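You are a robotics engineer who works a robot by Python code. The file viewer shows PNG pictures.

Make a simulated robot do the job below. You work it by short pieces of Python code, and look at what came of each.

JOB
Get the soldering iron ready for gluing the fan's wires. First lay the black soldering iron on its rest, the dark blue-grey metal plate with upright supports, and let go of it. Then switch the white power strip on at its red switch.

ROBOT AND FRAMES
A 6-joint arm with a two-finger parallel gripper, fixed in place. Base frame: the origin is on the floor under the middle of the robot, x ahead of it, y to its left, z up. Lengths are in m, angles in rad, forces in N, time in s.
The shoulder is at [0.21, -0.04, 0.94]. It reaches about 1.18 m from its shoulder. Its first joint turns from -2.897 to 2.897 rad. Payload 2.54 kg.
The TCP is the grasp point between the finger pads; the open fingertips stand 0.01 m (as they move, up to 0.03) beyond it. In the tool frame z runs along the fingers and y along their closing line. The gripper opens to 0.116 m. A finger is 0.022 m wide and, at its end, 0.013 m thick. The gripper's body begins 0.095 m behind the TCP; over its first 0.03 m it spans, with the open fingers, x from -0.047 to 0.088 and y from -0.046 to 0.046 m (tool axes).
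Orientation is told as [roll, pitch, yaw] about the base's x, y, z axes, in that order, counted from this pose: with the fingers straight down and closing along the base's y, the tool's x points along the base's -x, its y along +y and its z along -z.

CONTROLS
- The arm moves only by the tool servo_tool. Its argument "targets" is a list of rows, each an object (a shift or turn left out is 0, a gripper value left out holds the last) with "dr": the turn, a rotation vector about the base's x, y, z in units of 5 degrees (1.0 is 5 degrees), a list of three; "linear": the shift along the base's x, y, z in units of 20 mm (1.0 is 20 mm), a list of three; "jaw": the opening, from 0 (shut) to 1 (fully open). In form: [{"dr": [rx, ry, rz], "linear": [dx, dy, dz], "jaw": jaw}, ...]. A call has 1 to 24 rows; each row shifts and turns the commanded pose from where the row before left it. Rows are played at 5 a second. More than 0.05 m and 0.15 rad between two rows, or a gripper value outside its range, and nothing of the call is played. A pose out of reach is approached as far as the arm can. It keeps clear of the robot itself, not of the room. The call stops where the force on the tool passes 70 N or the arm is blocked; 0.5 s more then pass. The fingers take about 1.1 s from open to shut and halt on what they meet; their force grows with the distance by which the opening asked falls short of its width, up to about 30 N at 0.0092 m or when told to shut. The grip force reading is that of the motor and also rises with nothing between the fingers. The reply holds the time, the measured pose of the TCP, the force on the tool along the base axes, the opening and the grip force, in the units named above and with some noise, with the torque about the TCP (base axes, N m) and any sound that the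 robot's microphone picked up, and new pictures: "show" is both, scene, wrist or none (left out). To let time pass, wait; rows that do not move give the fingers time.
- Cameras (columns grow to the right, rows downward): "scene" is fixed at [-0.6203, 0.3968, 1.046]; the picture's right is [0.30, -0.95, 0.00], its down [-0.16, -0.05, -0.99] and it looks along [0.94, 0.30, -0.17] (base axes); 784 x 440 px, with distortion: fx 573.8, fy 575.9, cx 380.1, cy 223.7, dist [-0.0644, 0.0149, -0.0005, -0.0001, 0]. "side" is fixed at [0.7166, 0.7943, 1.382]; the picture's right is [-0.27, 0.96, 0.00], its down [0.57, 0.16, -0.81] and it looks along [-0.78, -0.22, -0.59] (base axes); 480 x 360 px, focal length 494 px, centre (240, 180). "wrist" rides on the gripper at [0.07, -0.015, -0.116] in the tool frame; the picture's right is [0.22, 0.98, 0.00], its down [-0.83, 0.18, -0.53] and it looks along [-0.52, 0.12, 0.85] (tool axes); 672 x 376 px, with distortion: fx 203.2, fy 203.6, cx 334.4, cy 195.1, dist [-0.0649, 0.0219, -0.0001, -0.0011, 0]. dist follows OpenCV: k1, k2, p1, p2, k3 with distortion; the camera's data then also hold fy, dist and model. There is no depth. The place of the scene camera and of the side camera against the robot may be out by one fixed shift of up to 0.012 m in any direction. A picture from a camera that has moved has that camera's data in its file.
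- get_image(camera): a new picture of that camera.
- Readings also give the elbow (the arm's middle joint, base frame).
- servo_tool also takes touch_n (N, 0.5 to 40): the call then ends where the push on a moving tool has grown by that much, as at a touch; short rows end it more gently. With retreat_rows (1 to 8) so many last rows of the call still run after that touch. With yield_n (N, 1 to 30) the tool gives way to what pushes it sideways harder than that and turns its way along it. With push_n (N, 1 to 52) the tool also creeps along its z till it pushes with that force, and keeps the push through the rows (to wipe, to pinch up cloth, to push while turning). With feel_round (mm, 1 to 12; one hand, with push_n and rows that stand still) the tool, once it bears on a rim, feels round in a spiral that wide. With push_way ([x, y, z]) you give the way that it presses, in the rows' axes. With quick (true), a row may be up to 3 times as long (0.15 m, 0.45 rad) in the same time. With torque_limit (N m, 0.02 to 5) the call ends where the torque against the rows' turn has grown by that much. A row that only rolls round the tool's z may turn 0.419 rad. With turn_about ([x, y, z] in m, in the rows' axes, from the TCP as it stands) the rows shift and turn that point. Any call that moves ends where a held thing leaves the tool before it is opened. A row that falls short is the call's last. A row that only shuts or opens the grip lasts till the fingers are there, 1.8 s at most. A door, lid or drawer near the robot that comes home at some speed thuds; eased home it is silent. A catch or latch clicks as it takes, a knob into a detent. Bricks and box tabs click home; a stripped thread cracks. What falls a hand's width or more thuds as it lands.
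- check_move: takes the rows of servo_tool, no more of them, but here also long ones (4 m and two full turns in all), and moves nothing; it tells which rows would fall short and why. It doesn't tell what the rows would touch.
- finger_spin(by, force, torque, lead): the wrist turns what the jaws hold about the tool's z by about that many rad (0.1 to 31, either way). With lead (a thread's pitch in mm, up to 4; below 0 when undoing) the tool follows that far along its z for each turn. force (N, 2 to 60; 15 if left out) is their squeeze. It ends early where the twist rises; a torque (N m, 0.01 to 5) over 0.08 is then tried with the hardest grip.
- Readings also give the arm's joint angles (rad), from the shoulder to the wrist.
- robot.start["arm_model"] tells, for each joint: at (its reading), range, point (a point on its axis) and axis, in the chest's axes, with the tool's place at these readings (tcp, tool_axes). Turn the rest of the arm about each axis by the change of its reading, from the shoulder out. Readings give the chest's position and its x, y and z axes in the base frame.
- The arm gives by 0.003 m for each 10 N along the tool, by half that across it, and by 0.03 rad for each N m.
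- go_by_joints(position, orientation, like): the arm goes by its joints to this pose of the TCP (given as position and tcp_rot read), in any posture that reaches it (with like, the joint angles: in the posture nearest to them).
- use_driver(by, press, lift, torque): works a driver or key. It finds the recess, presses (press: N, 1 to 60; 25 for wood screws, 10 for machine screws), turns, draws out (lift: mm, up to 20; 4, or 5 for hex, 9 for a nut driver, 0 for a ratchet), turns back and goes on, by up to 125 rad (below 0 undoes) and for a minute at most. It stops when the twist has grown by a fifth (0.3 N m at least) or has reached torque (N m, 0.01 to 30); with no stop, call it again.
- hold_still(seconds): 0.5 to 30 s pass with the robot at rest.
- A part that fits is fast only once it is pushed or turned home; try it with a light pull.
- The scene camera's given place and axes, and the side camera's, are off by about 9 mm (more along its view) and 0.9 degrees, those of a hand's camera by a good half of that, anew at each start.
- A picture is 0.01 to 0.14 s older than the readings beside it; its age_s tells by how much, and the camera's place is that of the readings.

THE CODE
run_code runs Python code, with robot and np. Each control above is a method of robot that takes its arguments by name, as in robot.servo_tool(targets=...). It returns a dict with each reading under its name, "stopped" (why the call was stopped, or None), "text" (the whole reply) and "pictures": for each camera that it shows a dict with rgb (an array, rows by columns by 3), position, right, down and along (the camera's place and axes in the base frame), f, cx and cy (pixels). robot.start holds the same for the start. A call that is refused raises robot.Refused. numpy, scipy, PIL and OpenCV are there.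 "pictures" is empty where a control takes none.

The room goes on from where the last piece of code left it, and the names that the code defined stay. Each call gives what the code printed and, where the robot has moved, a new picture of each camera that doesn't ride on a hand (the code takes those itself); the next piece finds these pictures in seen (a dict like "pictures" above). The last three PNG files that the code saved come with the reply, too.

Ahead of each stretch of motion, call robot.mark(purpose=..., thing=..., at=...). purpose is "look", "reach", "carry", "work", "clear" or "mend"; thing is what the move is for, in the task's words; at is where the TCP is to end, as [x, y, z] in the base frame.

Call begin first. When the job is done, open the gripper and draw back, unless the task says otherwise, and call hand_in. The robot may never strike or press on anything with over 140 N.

Request:
begin()

```text
The code runs in /workdir/runs/start0.
clock: 0.0
position: [0.1401, 0.3507, 1.0557]
tcp_rot: [0.0, 0.003, 0.0]
ft_force: [-0.3, -0.2, 0.4]
wrist_torque: [0.0, 0.02, -0.03]
finger_gap: 0.1159
finger_force: 0.0
joint angles: [-1.747, -0.209, 0.0, 1.761, 0.003, 1.569, 1.745]
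elbow: [0.2262, -0.1291, 1.3751]
chest position: [0.2118, 0.0002, 0.9391]
chest axes: [[1.0, 0.0, -0.0004], [0.0, 1.0, -0.0004], [0.0004, 0.0004, 1.0]]
at 0 s; pictures: scene, side
```

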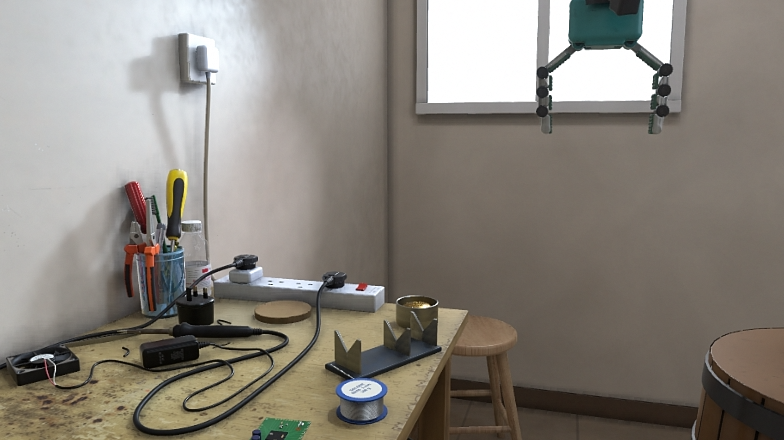

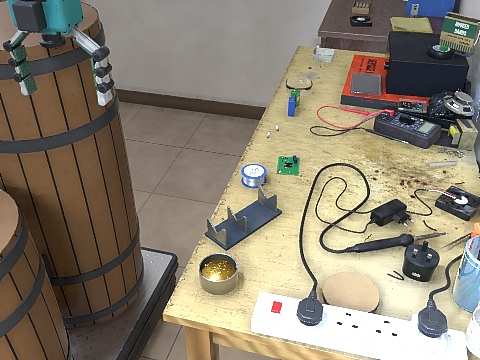

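```python
from PIL import Image
import cv2, json
print(robot.start.keys())
print(robot.start['text'])
print(robot.start['arm_model'])
P={}
for c in ['scene','side','wrist']:
    r=robot.get_image(camera=c)
    P[c]=r['pictures'][c]
    print(c,{k:v for k,v in P[c].items() if k!='rgb'})
def crop(p,box,s,name):
    im=Image.fromarray(p['rgb'] if isinstance(p,dict) else p).crop(box)
    im=im.resize((im.width*s,im.height*s),Image.BICUBIC); im.save(name)
crop(P['scene'],(120,240,480,440),4,'a.png')
crop(P['side'],(180,160,480,360),5,'b.png')
crop(P['wrist'],(0,0,672,376),2,'c.png')
```

```text
dict_keys(['stopped', 'text', 'clock', 'position', 'tcp_rot', 'ft_force', 'wrist_torque', 'finger_gap', 'finger_force', 'joint angles', 'elbow', 'chest position', 'chest axes', 'pictures', 'arm_model'])
clock: 0.0
position: [0.1401, 0.3507, 1.0557]
tcp_rot: [0.0, 0.003, 0.0]
ft_force: [-0.3, -0.2, 0.4]
wrist_torque: [0.0, 0.02, -0.03]
finger_gap: 0.1159
finger_force: 0.0
joint angles: [-1.747, -0.209, 0.0, 1.761, 0.003, 1.569, 1.745]
elbow: [0.2262, -0.1291, 1.3751]
chest position: [0.2118, 0.0002, 0.9391]
chest axes: [[1.0, 0.0, -0.0004], [0.0, 1.0, -0.0004], [0.0004, 0.0004, 1.0]]
{'at': [-1.74655, -0.20961, 0.0, 1.76016, 0.00297, 1.56975, 1.74585], 'range': [[-2.86234, 2.86234], [-0.90757, 1.46608], [0.0, 0.0], [0.48869, 2.9147], [-2.86234, 2.86234], [-2.00713, 2.00713], [-3.00197, 3.00197]], 'point': [[-0.0003, -0.0403, -0.1592], [-0.0004, -0.0404, 0.0008], [0.0044, -0.0678, 0.1314], [0.0156, -0.1317, 0.4362], [-0.0521, 0.2501, 0.362], [-0.0696, 0.3485, 0.362], [-0.0698, 0.3486, 0.297]], 'axis': [[0.0004, 0.0004, -1.0], [0.0, 0.0, 0.0], [0.0, 0.0, 0.0], [0.0, 0.0, 0.0], [-0.1748, 0.9846, 0.0003], [-0.9846, -0.1748, 0.0025], [-0.0027, 0.0009, -1.0]], 'slides': [False, False, False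, False, False, False, False], 'tcp': [-0.0703, 0.3487, 0.117], 'tool_axes': [[-1.0, -0.0007, 0.0027], [-0.0007, 1.0, 0.0009], [-0.0027, 0.0009, -1.0]]}
scene {'position': array([-0.6203,  0.3968,  1.046 ]), 'right': array([ 0.2993, -0.9541,  0.    ]), 'down': array([-0.1608, -0.0504, -0.9857]), 'along': array([ 0.9405,  0.2951, -0.1685]), 'f': 573.8, 'cx': 380.1, 'cy': 223.7, 'fy': 575.9, 'dist': array([-0.0644,  0.0149, -0.0005, -0.0001,  0.    ]), 'model': 'radial', 'age_s': 0.115}
side {'position': array([0.7166, 0.7943, 1.382 ]), 'right': array([-0.2741,  0.9617,  0.    ]), 'down': array([ 0.5655,  0.1611, -0.8089]), 'along': array([-0.7779, -0.2217, -0.588 ]), 'f': 494.5, 'cx': 240.0, 'cy': 180.0, 'age_s': 0.13}
wrist {'position': array([0.0709, 0.3342, 1.1723]), 'right': array([-2.166e-01,  9.763e-01,  8.000e-04]), 'down': array([0.827 , 0.1831, 0.5316]), 'along': array([ 0.5189,  0.1158, -0.847 ]), 'f': 203.2, 'cx': 334.4, 'cy': 195.1, 'fy': 203.6, 'dist': array([-0.0649,  0.0219, -0.0001, -0.0011,  0.    ]), 'model': 'radial', 'age_s': 0.109}
at 0 s; pictures: a.png, b.png, c.png
```

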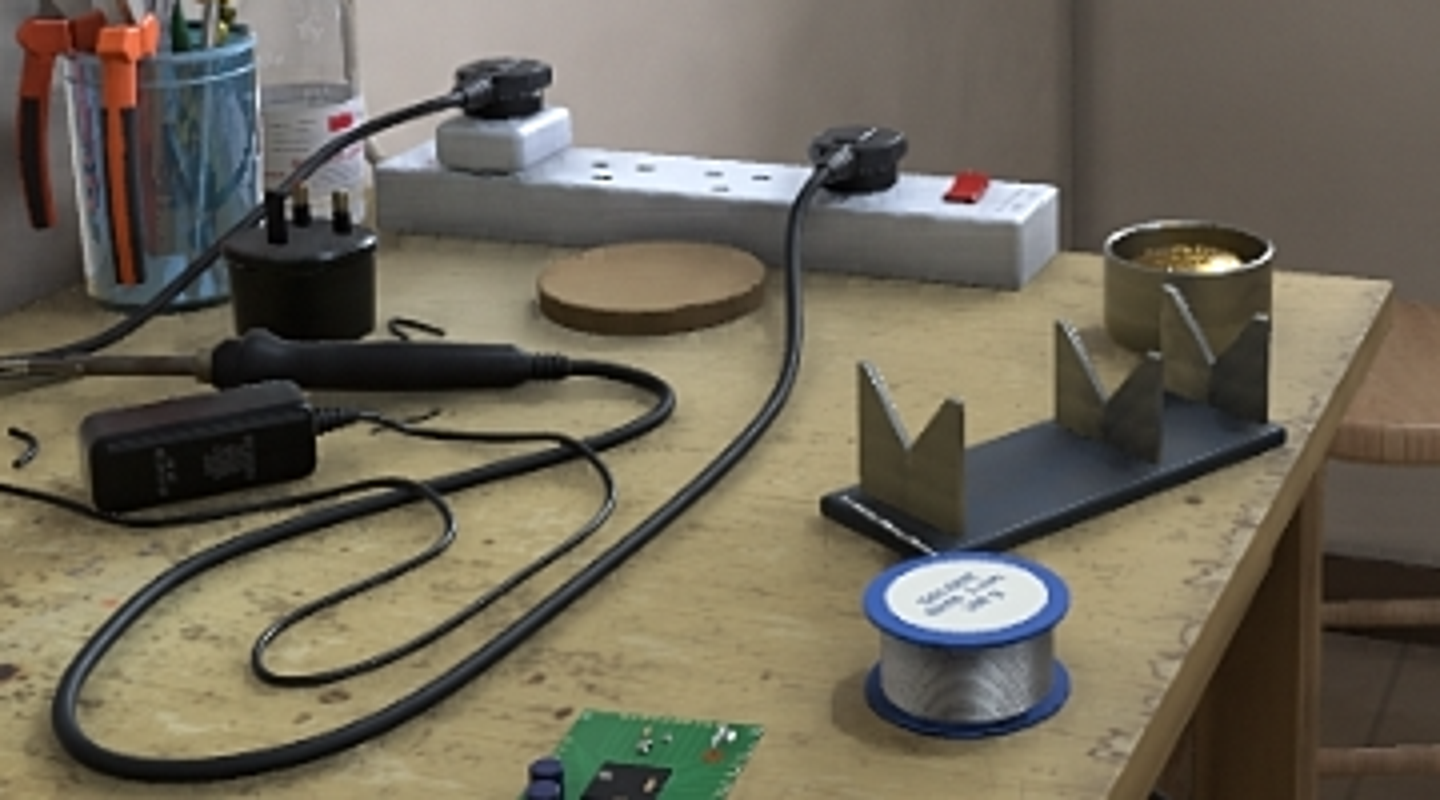

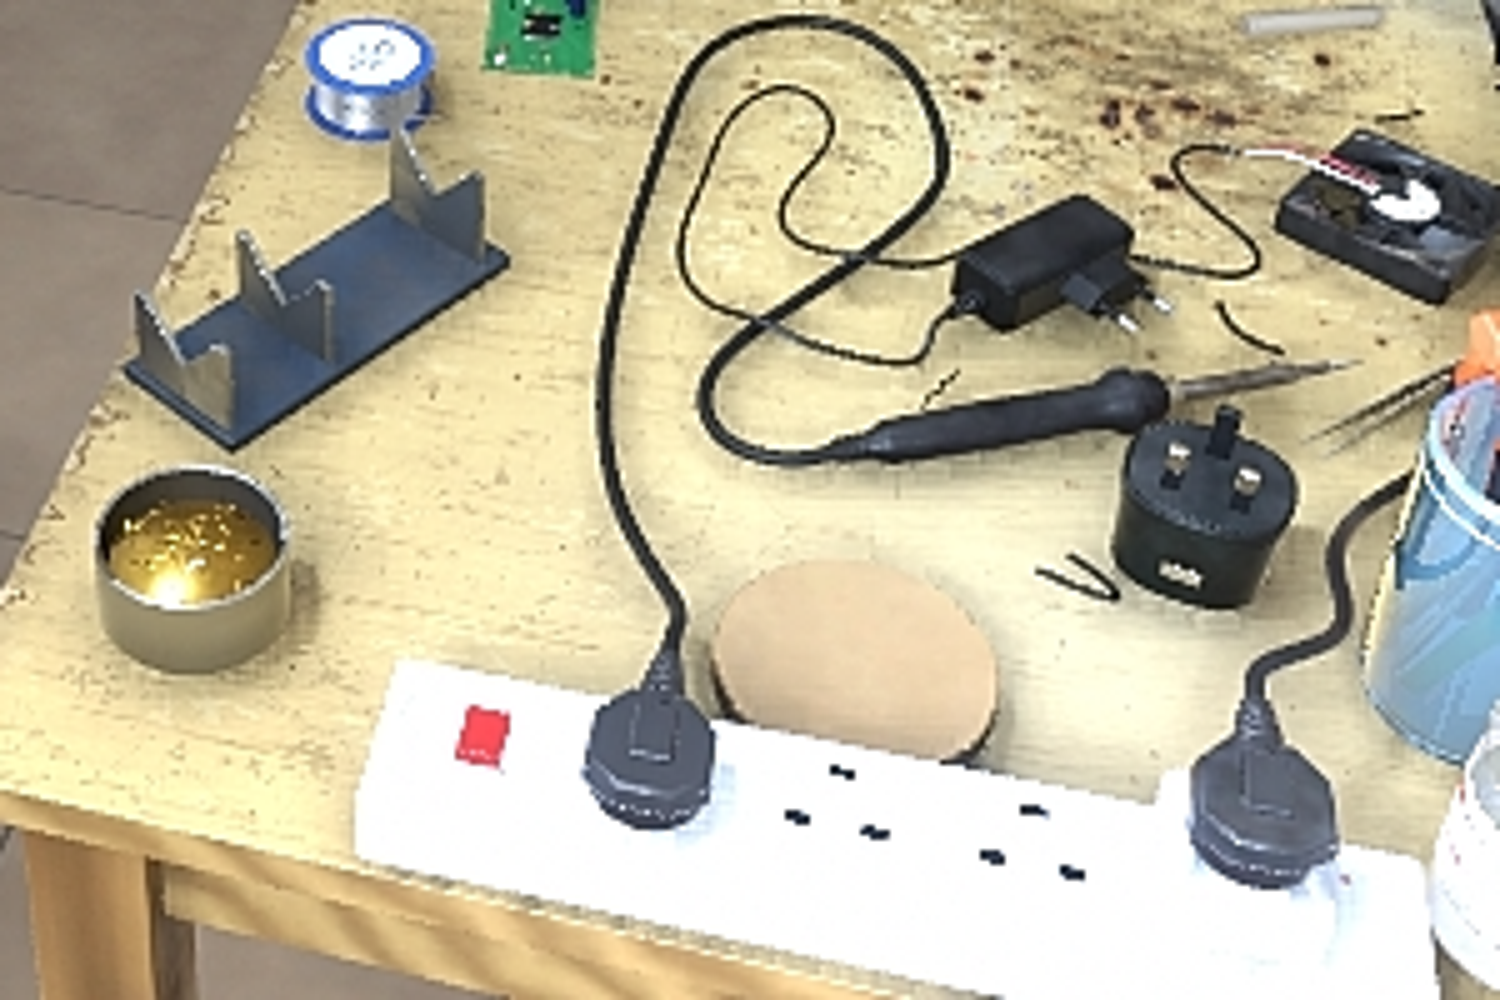

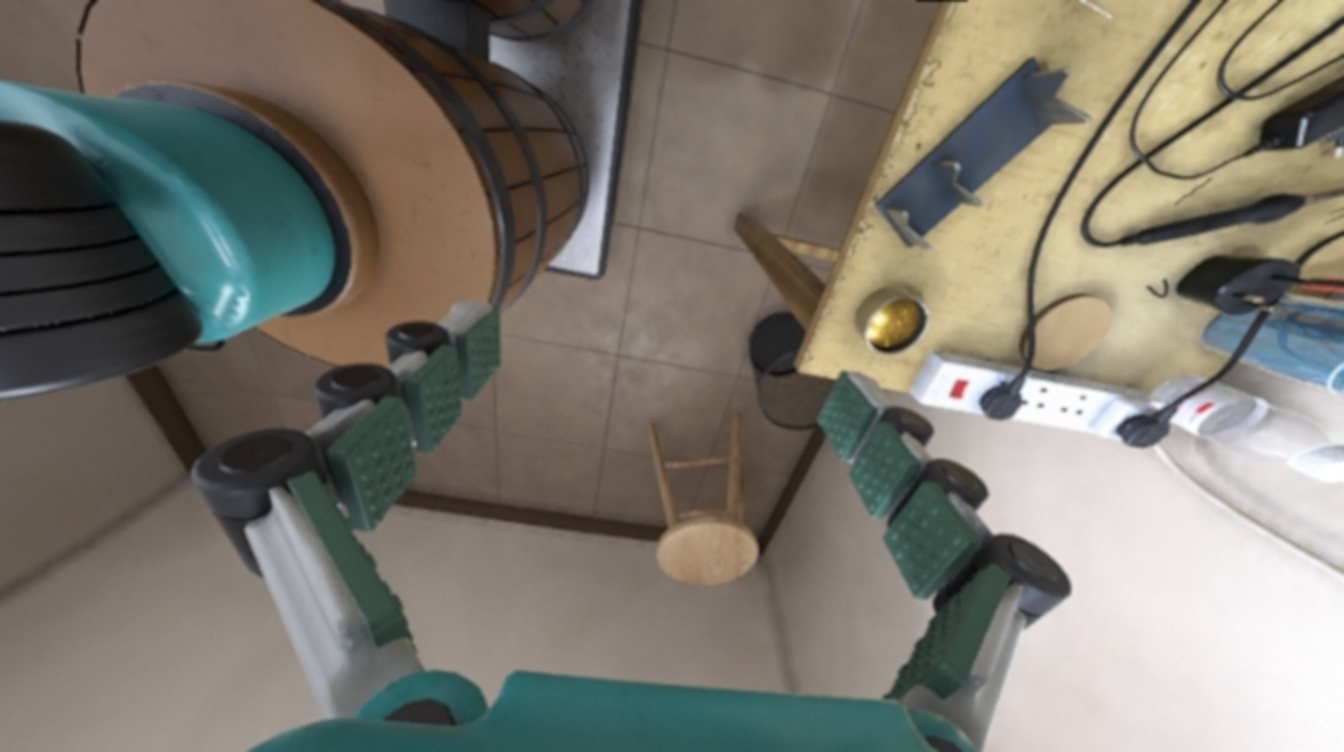

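```python
from PIL import ImageDraw
def avg(c,n=6):
    ps=[robot.get_image(camera=c)['pictures'][c] for i in range(n)]
    p=dict(ps[-1]); p['rgb']=np.mean([q['rgb'].astype(float) for q in ps],0).round().astype(np.uint8)
    for k in ['position','right','down','along']: p[k]=np.mean([q[k] for q in ps],0)
    return p
for c in P: P[c]=avg(c)
def zoom(p,box,s,name,step=10,gamma=1.0,pts=None):
    a=p['rgb'] if isinstance(p,dict) else p
    a=(255*(a/255.)**gamma).astype(np.uint8)
    im=Image.fromarray(a).crop(box)
    im=im.resize((im.width*s,im.height*s),Image.BICUBIC)
    d=ImageDraw.Draw(im)
    for x in range((box[0]//step+1)*step,box[2],step):
        X=(x-box[0]+.5)*s; d.line([(X,0),(X,8)],fill=(255,0,0)); d.text((X+2,8),str(x),fill=(255,0,0))
        for y in range((box[1]//step+1)*step,box[3],step):
            Y=(y-box[1]+.5)*s; d.ellipse([X-1,Y-1,X+1,Y+1],fill=(255,0,255))
    for y in range((box[1]//step+1)*step,box[3],step):
        Y=(y-box[1]+.5)*s; d.line([(0,Y),(8,Y)],fill=(255,0,0)); d.text((10,Y-5),str(y),fill=(255,0,0))
    if pts is not None:
        for u in pts:
            X=(u[0]-box[0]+.5)*s;Y=(u[1]-box[1]+.5)*s
            d.line([(X-5,Y),(X+5,Y)],fill=(0,255,0)); d.line([(X,Y-5),(X,Y+5)],fill=(0,255,0))
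    im.save(name)
zoom(P['scene'],(315,275,475,395),9,'a.png')
zoom(P['side'],(155,170,305,330),8,'b.png')
zoom(P['wrist'],(390,15,570,215),6,'c.png')
```

```text
at 0 s; pictures: a.png, b.png, c.png
```

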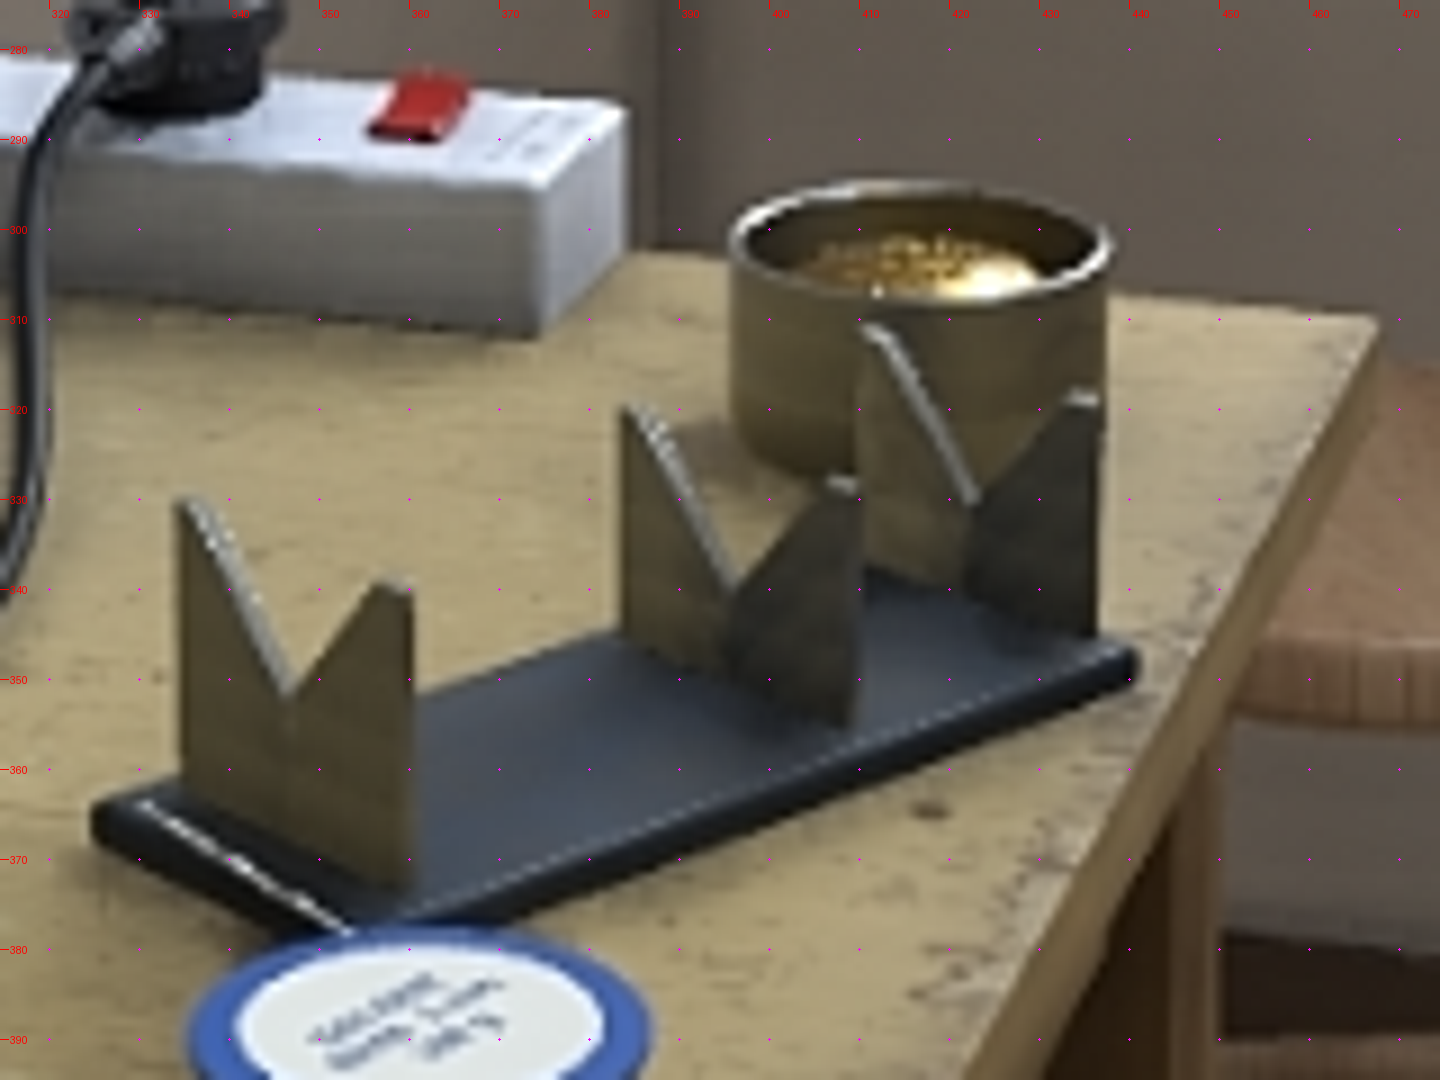

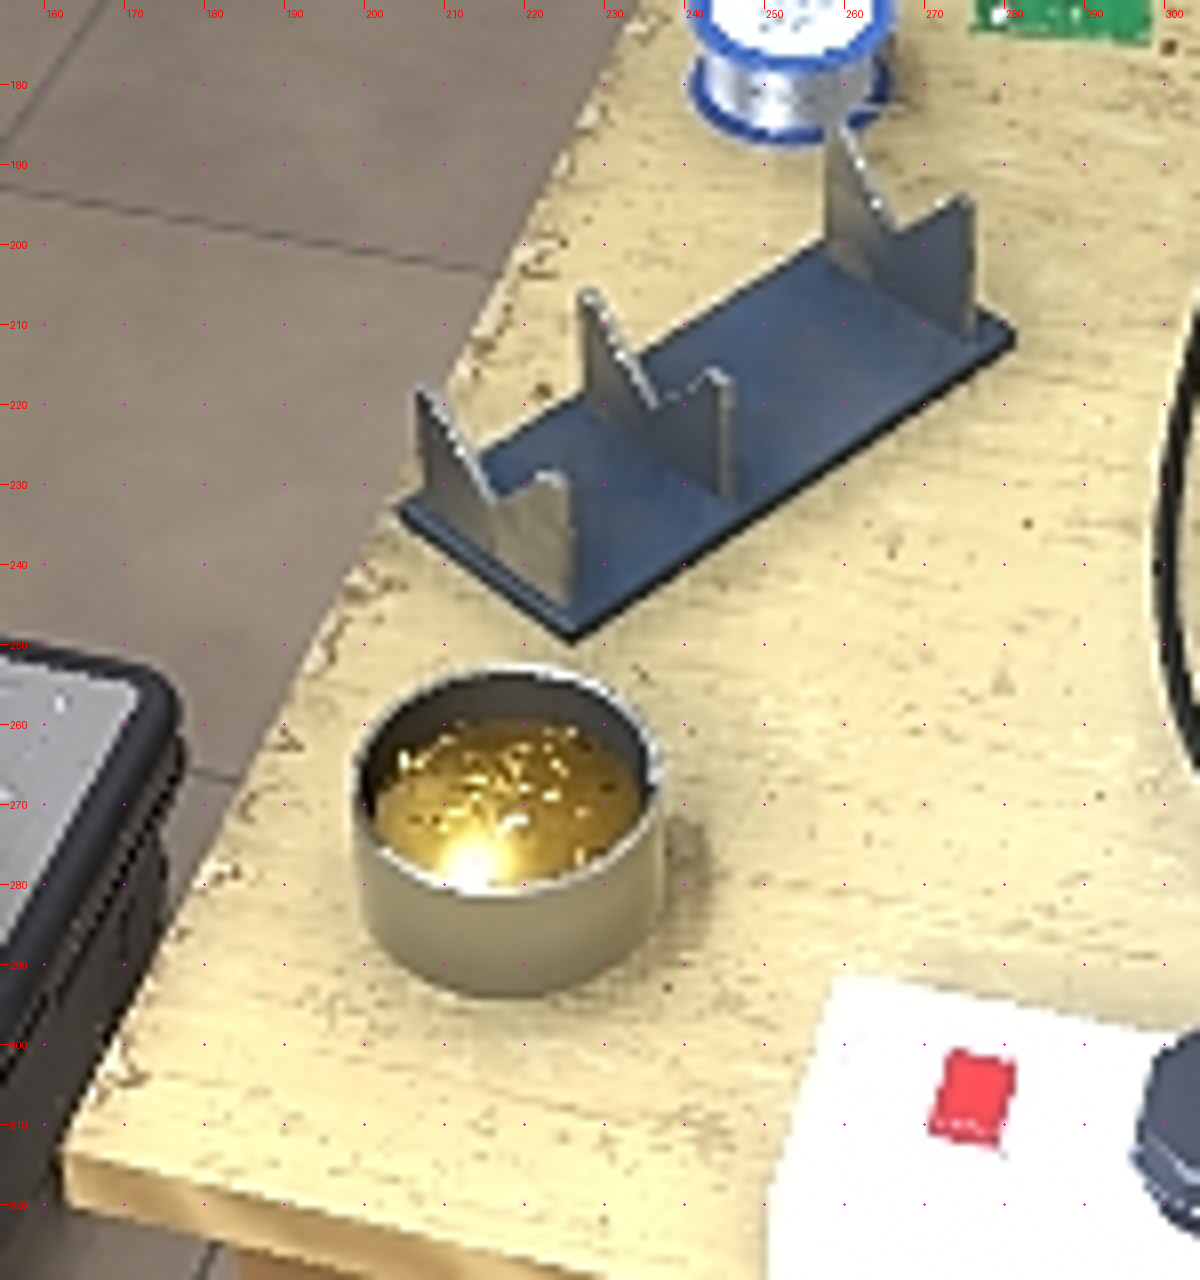

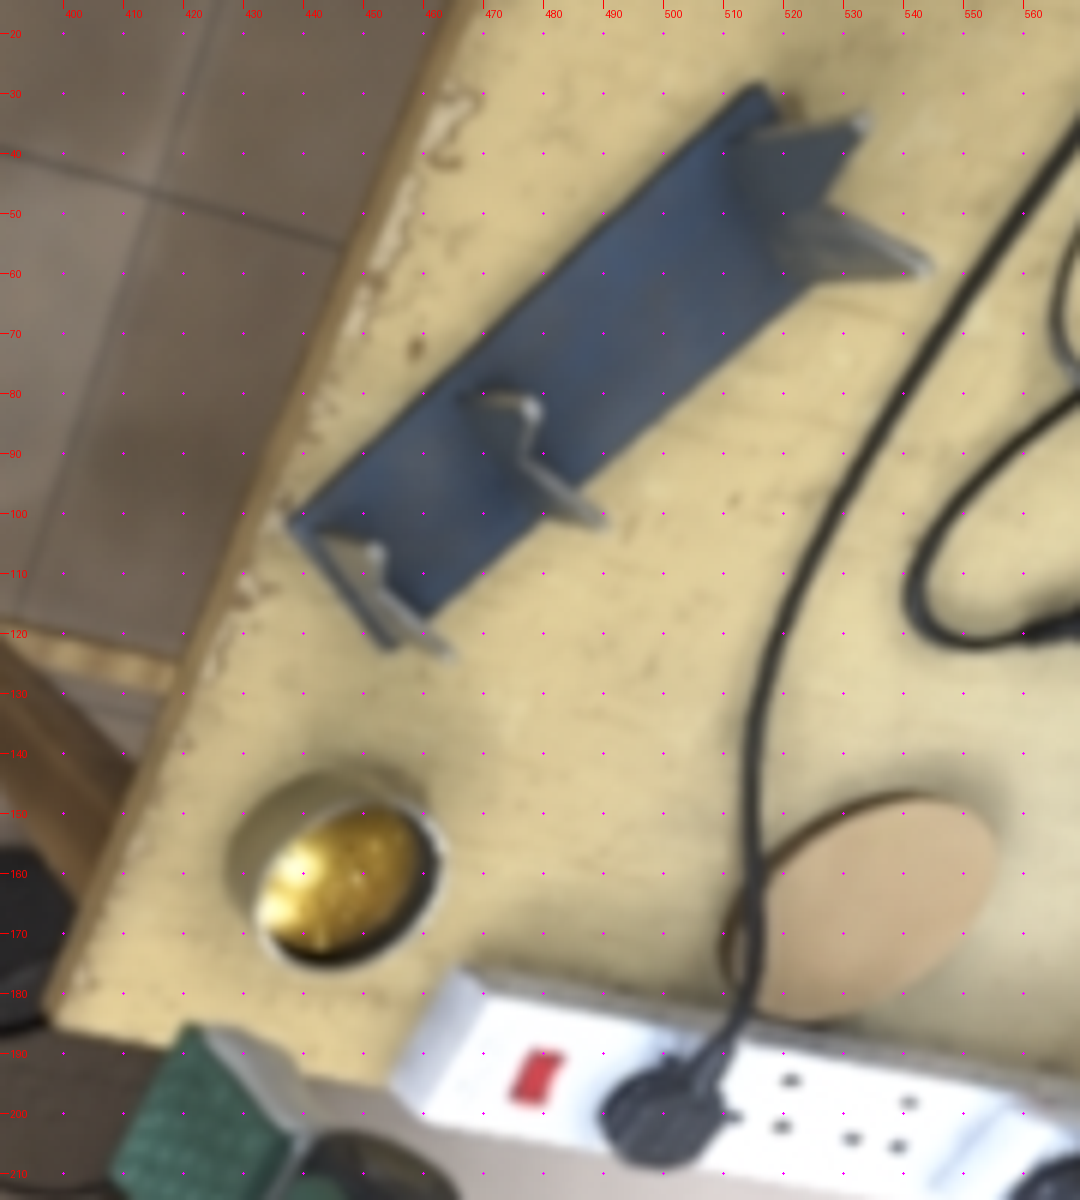

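```python
zoom(P['scene'],(70,260,330,380),6,'a.png',gamma=0.7)
zoom(P['side'],(310,190,480,345),8,'b.png')
zoom(P['wrist'],(520,50,672,225),7,'c.png',gamma=0.8)
```

```text
at 0 s; pictures: a.png, b.png, c.png
```

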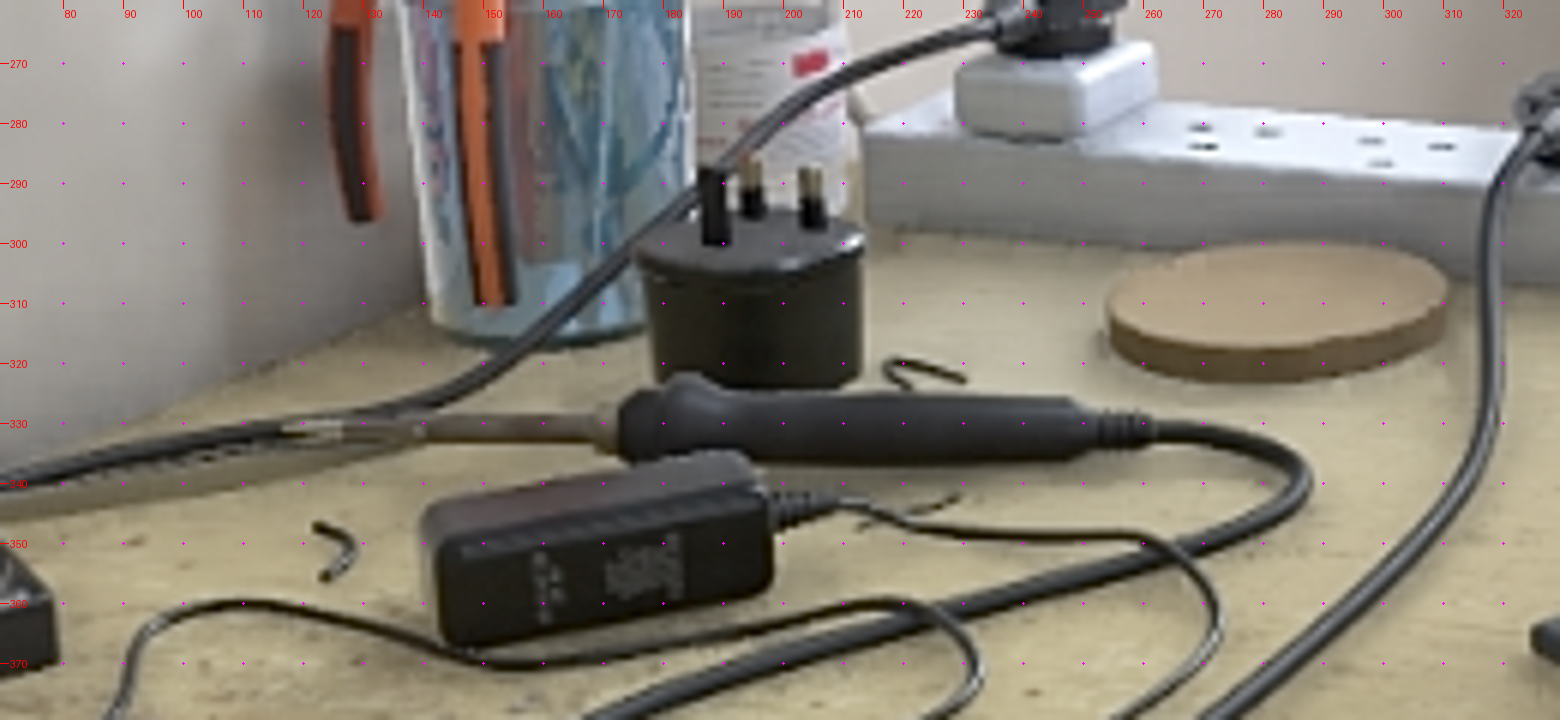

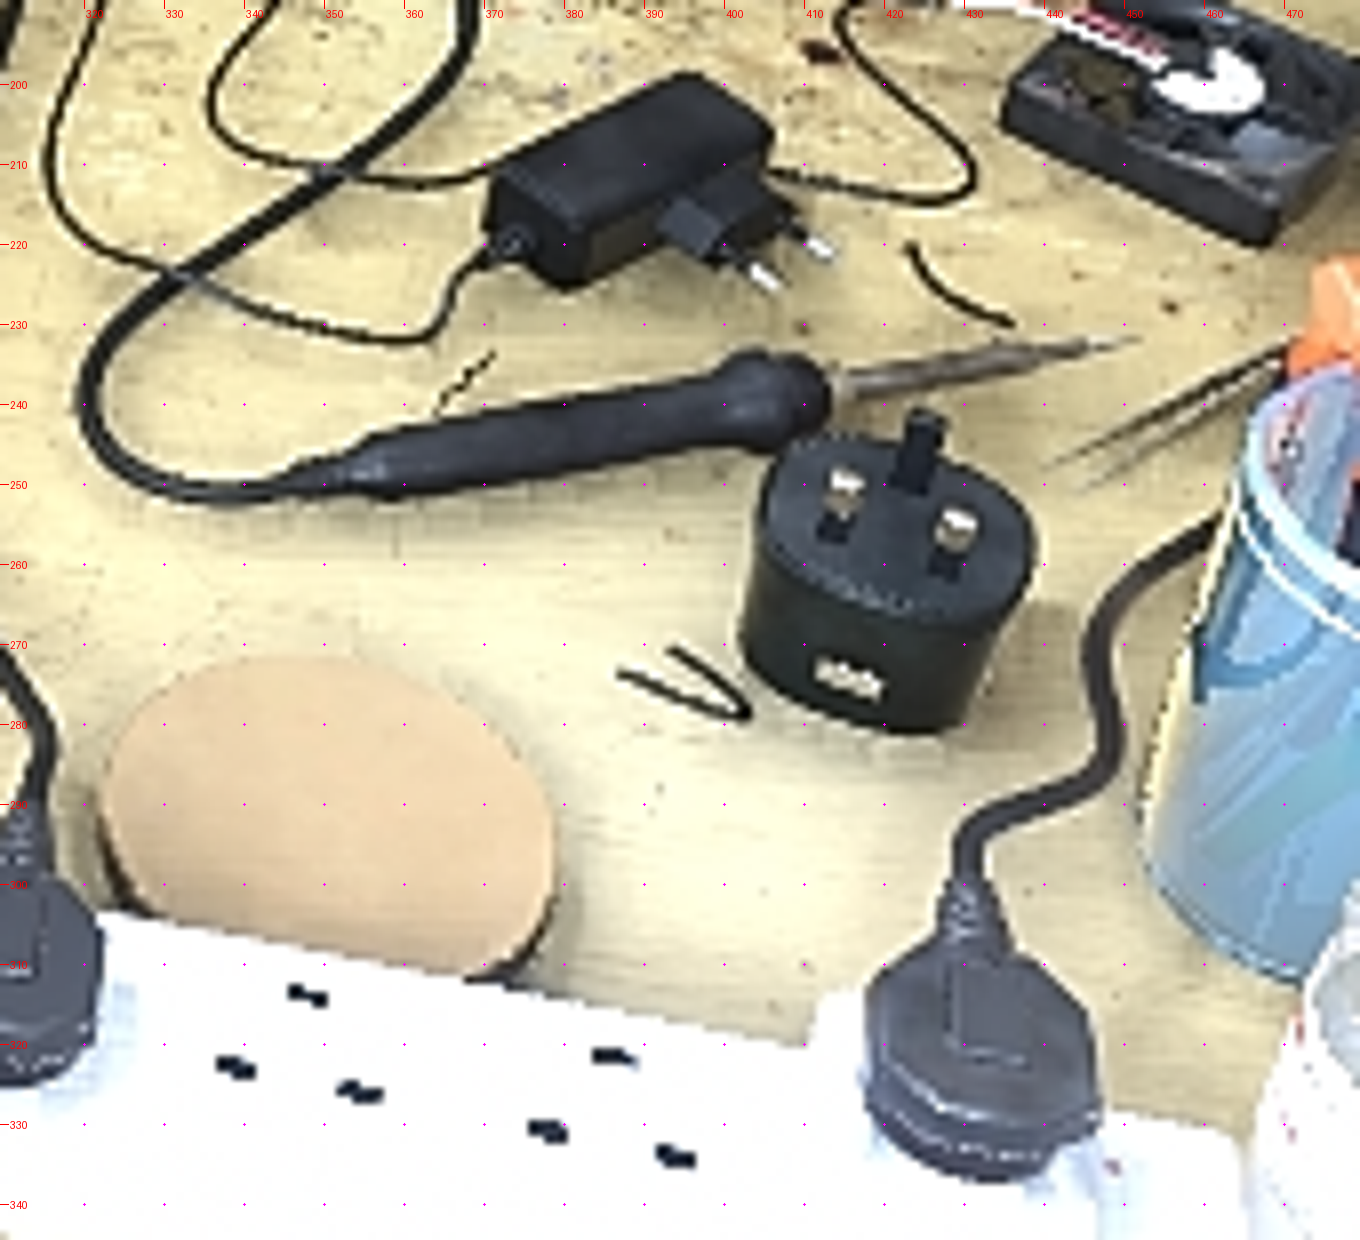

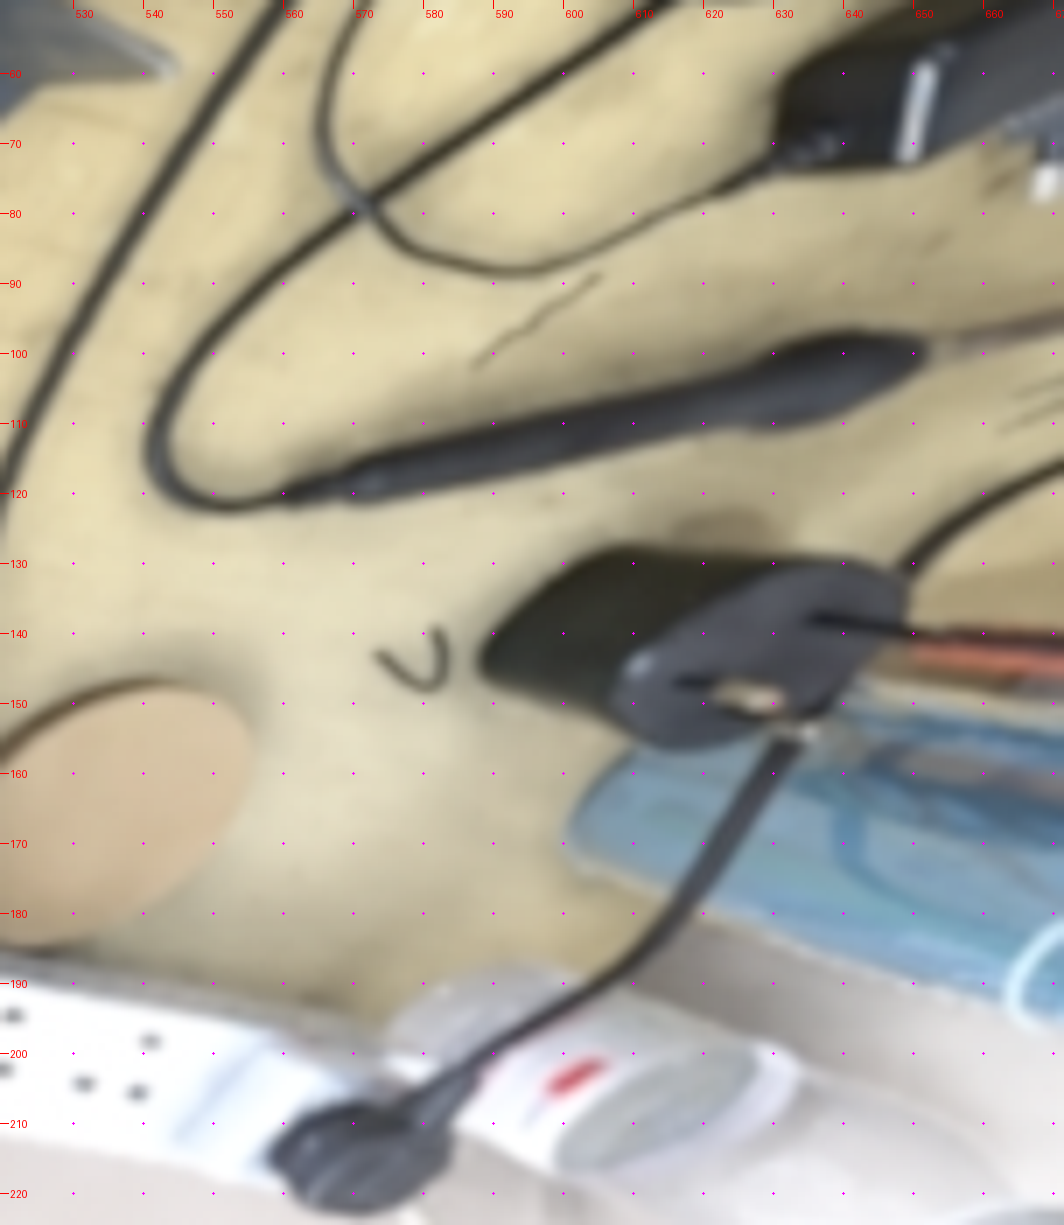

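```python
from scipy.spatial.transform import Rotation as Rot
from scipy.optimize import least_squares
def Kd(p):
    K=np.array([[p['f'],0,p['cx']],[0,p.get('fy',p['f']),p['cy']],[0,0,1.]])
    return K,np.array(p.get('dist',np.zeros(5)),float)
def camRt(p,e=None):
    R=np.array([p['right'],p['down'],p['along']]).T
    U,_,V=np.linalg.svd(R);R=U@V
    t=np.array(p['position'],float)
    if e is not None:
        t=t+R@e[:3]; R=R@Rot.from_rotvec(e[3:6]).as_matrix()
    return R,t
def proj(p,X,e=None):
    R,t=camRt(p,e);K,d=Kd(p)
    Xc=(np.atleast_2d(X)-t)@R
    x=Xc[:,0]/Xc[:,2];y=Xc[:,1]/Xc[:,2];r2=x*x+y*y
    k=1+d[0]*r2+d[1]*r2*r2+d[4]*r2**3
    xd=x*k+2*d[2]*x*y+d[3]*(r2+2*x*x); yd=y*k+d[2]*(r2+2*y*y)+2*d[3]*x*y
    return np.c_[K[0,0]*xd+K[0,2],K[1,1]*yd+K[1,2]]
def ray(p,u,e=None):
    R,t=camRt(p,e);K,d=Kd(p)
    n=cv2.undistortPointsIter(np.array([[u]],float),K,d,None,None,(3,100,1e-9))[0,0]
    v=R@np.array([n[0],n[1],1]);return t,v/np.linalg.norm(v)
def onz(p,u,z,e=None):
    t,v=ray(p,u,e);return t+v*(z-t[2])/v[2]
def tri(rs):
    A=sum(np.eye(3)-np.outer(v,v) for t,v in rs);b=sum((np.eye(3)-np.outer(v,v))@t for t,v in rs)
    return np.linalg.solve(A,b)
V={'sc':('scene',P['scene']),'si':('side',P['side']),'w0':('wrist',P['wrist'])}
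O={
'S1L':dict(sc=(335.6,330.2),si=(275,194.3),w0=(544,59)),
'S1R':dict(sc=(358.3,339.5),si=(259.3,185),w0=(533,35)),
'S1N':dict(sc=(346.7,351.8),si=(266.5,198.3),w0=(526.5,49)),
'S2L':dict(sc=(384.8,319.8),si=(244,216.2),w0=(490,101.5)),
'S2R':dict(sc=(408.2,328.2),si=(228,206),w0=(478,82.5)),
'S2N':dict(sc=(396.2,340.2),si=(236.3,220.2),w0=(476.8,91)),
'S3L':dict(sc=(411.6,311),si=(223.5,229),w0=(464.5,123.5)),
'S3R':dict(sc=(434.8,318.8),si=(207.3,218.3),w0=(452,106.3)),
'S3N':dict(sc=(422.5,330),si=(216.3,232.2),w0=(452,113.5)),
'sw':dict(sc=(361.2,286.0),si=(276.1,306.6),w0=(479,194)),
'tc':dict(sc=(467.3,310.2),si=(162.3,313.3),w0=(398.5,185.5)),
'tin':dict(sc=(416.8,301.3),si=(217.8,266.8),w0=(447.8,162)),
'spot':dict(sc=(417.8,364.5),si=(222.4,218.2),w0=(458.8,72.4)),
'e1':dict(sc=(299.5,286.7),si=(347.9,313.8),w0=(521.3,194.6)),
'h1a':dict(sc=(309.7,283.8),si=(339,322.9),w0=(511.5,200.6)),
'h1b':dict(sc=(297.8,282.8),si=(354.4,326),w0=(519.8,202.2)),
'e2':dict(sc=(270,283.8),si=(386,321.7),w0=(541,198.2)),
'h2a':dict(sc=(280.8,281.4),si=(378,330.9),w0=(531.6,204.3)),
'h2b':dict(sc=(269.6,280.7),si=(393.9,334.1),w0=(539.2,205.5)),
'wa':dict(sc=(123.5,355.7),si=(423.3,220)),
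'wb':dict(sc=(122,347.2),si=(436,230)),
'tip':dict(sc=(116.5,331),si=(452,231.8)),
'hrear':dict(sc=(250,331),si=(356,247.8),w0=(571,118.7)),
'hfront':dict(sc=(172.5,330.7),si=(412.5,238.5),w0=(651,100)),
'pinE':dict(sc=(188.2,287.8),si=(425.3,241.8)),
'pinA':dict(sc=(204.5,287.5),si=(415.2,249.5),w0=(629,149.3)),
'pinB':dict(sc=(194.5,285.5),si=(429.3,254.5),w0=(634.7,154.3)),
}
FIX=[]
cams=['scene','side','wrist']
def BA(verbose=True,flat=('tc','spot')):
    names=list(O)
    X0=[tri([ray(V[v][1],u) for v,u in O[n].items()]) for n in names]
    x0=np.r_[np.zeros(18),np.ravel(X0)]
    sig=np.r_[[.005,.005,.008],[.009]*3,[.005,.005,.008],[.009]*3,[.003,.003,.004],[.005]*3]
    def res(x):
        E=dict(zip(cams,x[:18].reshape(3,6)));X=dict(zip(names,x[18:].reshape(-1,3)))
        r=[x[:18]/sig]
        for v,(c,p) in V.items():
            ns=[n for n in names if v in O[n]]
            if ns: r.append(((proj(p,np.array([X[n] for n in ns]),E[c])-np.array([O[n][v] for n in ns]))/0.6).ravel())
        for v,Xf,u,s in FIX: r.append((proj(V[v][1],Xf,E[V[v][0]])[0]-u)/s)
        for g in [flat,('e1','h1a','h1b','e2','h2a','h2b'),('S1L','S1R'),('S2L','S2R'),('S3L','S3R')]:
            z=np.array([X[n][2] for n in g]); r.append((z-z.mean())/0.0005)
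        r.append([((X['wa'][2]+X['wb'][2])/2-0.0015-X['spot'][2])/0.001])
        return np.concatenate(r)
    s=least_squares(res,x0,loss='soft_l1',f_scale=2,x_scale=0.001)
    E=dict(zip(cams,s.x[:18].reshape(3,6)));X=dict(zip(names,s.x[18:].reshape(-1,3)))
    if verbose:
        for c in cams: print(c,E[c].round(4))
        for n in names: print(n,X[n].round(4),{v:(proj(V[v][1],X[n],E[V[v][0]])[0]-u).round(1).tolist() for v,u in O[n].items()})
    return E,X
E,X=BA()
zoom(P['scene'],(520,40,690,145),8,'a.png')
zoom(P['side'],(0,0,130,120),8,'b.png')
```

```text
scene [ 0.0049 -0.0017 -0.0186  0.0052 -0.0133 -0.0003]
side [-0.0037  0.0002  0.0023 -0.0019 -0.0031  0.0006]
wrist [ 0.0034  0.001   0.0026 -0.0033 -0.0062  0.0034]
S1L [-0.013   0.6491  0.8068] {'sc': [0.2, 0.1], 'si': [0.4, 0.1], 'w0': [-0.0, -0.1]}
S1R [-0.0338  0.6119  0.8067] {'sc': [0.1, 0.1], 'si': [-0.3, -0.1], 'w0': [0.3, 0.2]}
S1N [-0.0234  0.6306  0.7852] {'sc': [0.3, 0.0], 'si': [0.3, 0.1], 'w0': [0.1, -0.0]}
S2L [0.0583 0.6081 0.8012] {'sc': [0.4, 0.1], 'si': [0.3, 0.2], 'w0': [0.1, -0.0]}
S2R [0.0375 0.5708 0.8011] {'sc': [-0.1, -0.1], 'si': [0.0, -0.2], 'w0': [-0.1, -0.0]}
S2N [0.0478 0.5898 0.7791] {'sc': [-0.1, -0.1], 'si': [0.0, -0.0], 'w0': [-0.2, -0.1]}
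S3L [0.1021 0.5832 0.8021] {'sc': [0.3, 0.2], 'si': [0.3, 0.1], 'w0': [0.1, 0.1]}
S3R [0.0813 0.546  0.8019] {'sc': [0.1, -0.1], 'si': [0.3, -0.4], 'w0': [-0.2, 0.2]}
S3N [0.0922 0.5651 0.7805] {'sc': [0.2, -0.2], 'si': [-0.1, 0.5], 'w0': [0.5, -0.3]}
sw [0.2349 0.7066 0.7921] {'sc': [-0.2, 0.2], 'si': [-0.1, -0.1], 'w0': [-0.0, 0.2]}
tc [0.2687 0.5336 0.7577] {'sc': [-0.2, -0.5], 'si': [-0.3, 0.0], 'w0': [0.2, -0.4]}
tin [0.1807 0.597  0.7916] {'sc': [-0.3, 0.3], 'si': [-0.3, -0.3], 'w0': [-0.0, 0.4]}
spot [0.027 0.555 0.758] {'sc': [-0.1, 0.2], 'si': [-0.2, 0.3], 'w0': [0.1, -0.1]}
e1 [0.2155 0.8113 0.7877] {'sc': [-0.3, -0.3], 'si': [-0.1, 0.1], 'w0': [-0.1, -0.2]}
h1a [0.2356 0.8008 0.7877] {'sc': [0.2, 0.1], 'si': [-0.0, 0.0], 'w0': [0.3, 0.1]}
h1b [0.2349 0.8231 0.7878] {'sc': [0.2, 0.1], 'si': [0.2, 0.0], 'w0': [-0.0, -0.1]}
e2 [0.2144 0.8665 0.7877] {'sc': [0.0, 0.0], 'si': [0.1, -0.1], 'w0': [-0.0, 0.1]}
h2a [0.2342 0.8562 0.7878] {'sc': [-0.1, 0.0], 'si': [0.1, -0.0], 'w0': [-0.2, -0.0]}
h2b [0.2335 0.8782 0.7877] {'sc': [-0.1, -0.1], 'si': [-0.1, -0.0], 'w0': [-0.1, 0.1]}
wa [-0.0724  0.9275  0.7595] {'sc': [-0.0, 0.0], 'si': [-0.0, 0.0]}
wb [-0.0495  0.9504  0.7596] {'sc': [0.2, 0.1], 'si': [0.2, -0.2]}
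tip [-0.0332  0.9737  0.7746] {'sc': [-0.0, -0.0], 'si': [-0.1, 0.1]}
hrear [0.0487 0.8096 0.7668] {'sc': [-0.7, -0.4], 'si': [-0.6, 0.2], 'w0': [-0.3, -0.2]}
hfront [-8.000e-04  9.054e-01  7.728e-01] {'sc': [-1.0, -0.4], 'si': [0.0, -1.2], 'w0': [-0.9, 0.0]}
pinE [0.0579 0.9172 0.8179] {'sc': [0.0, 0.0], 'si': [0.0, -0.0]}
pinA [0.0773 0.902  0.8144] {'sc': [0.1, 0.1], 'si': [0.0, -0.0], 'w0': [0.1, 0.1]}
pinB [0.0833 0.9237 0.8135] {'sc': [0.6, 0.5], 'si': [-0.1, 0.5], 'w0': [0.7, 0.1]}
at 0 s; pictures: a.png, b.png
```

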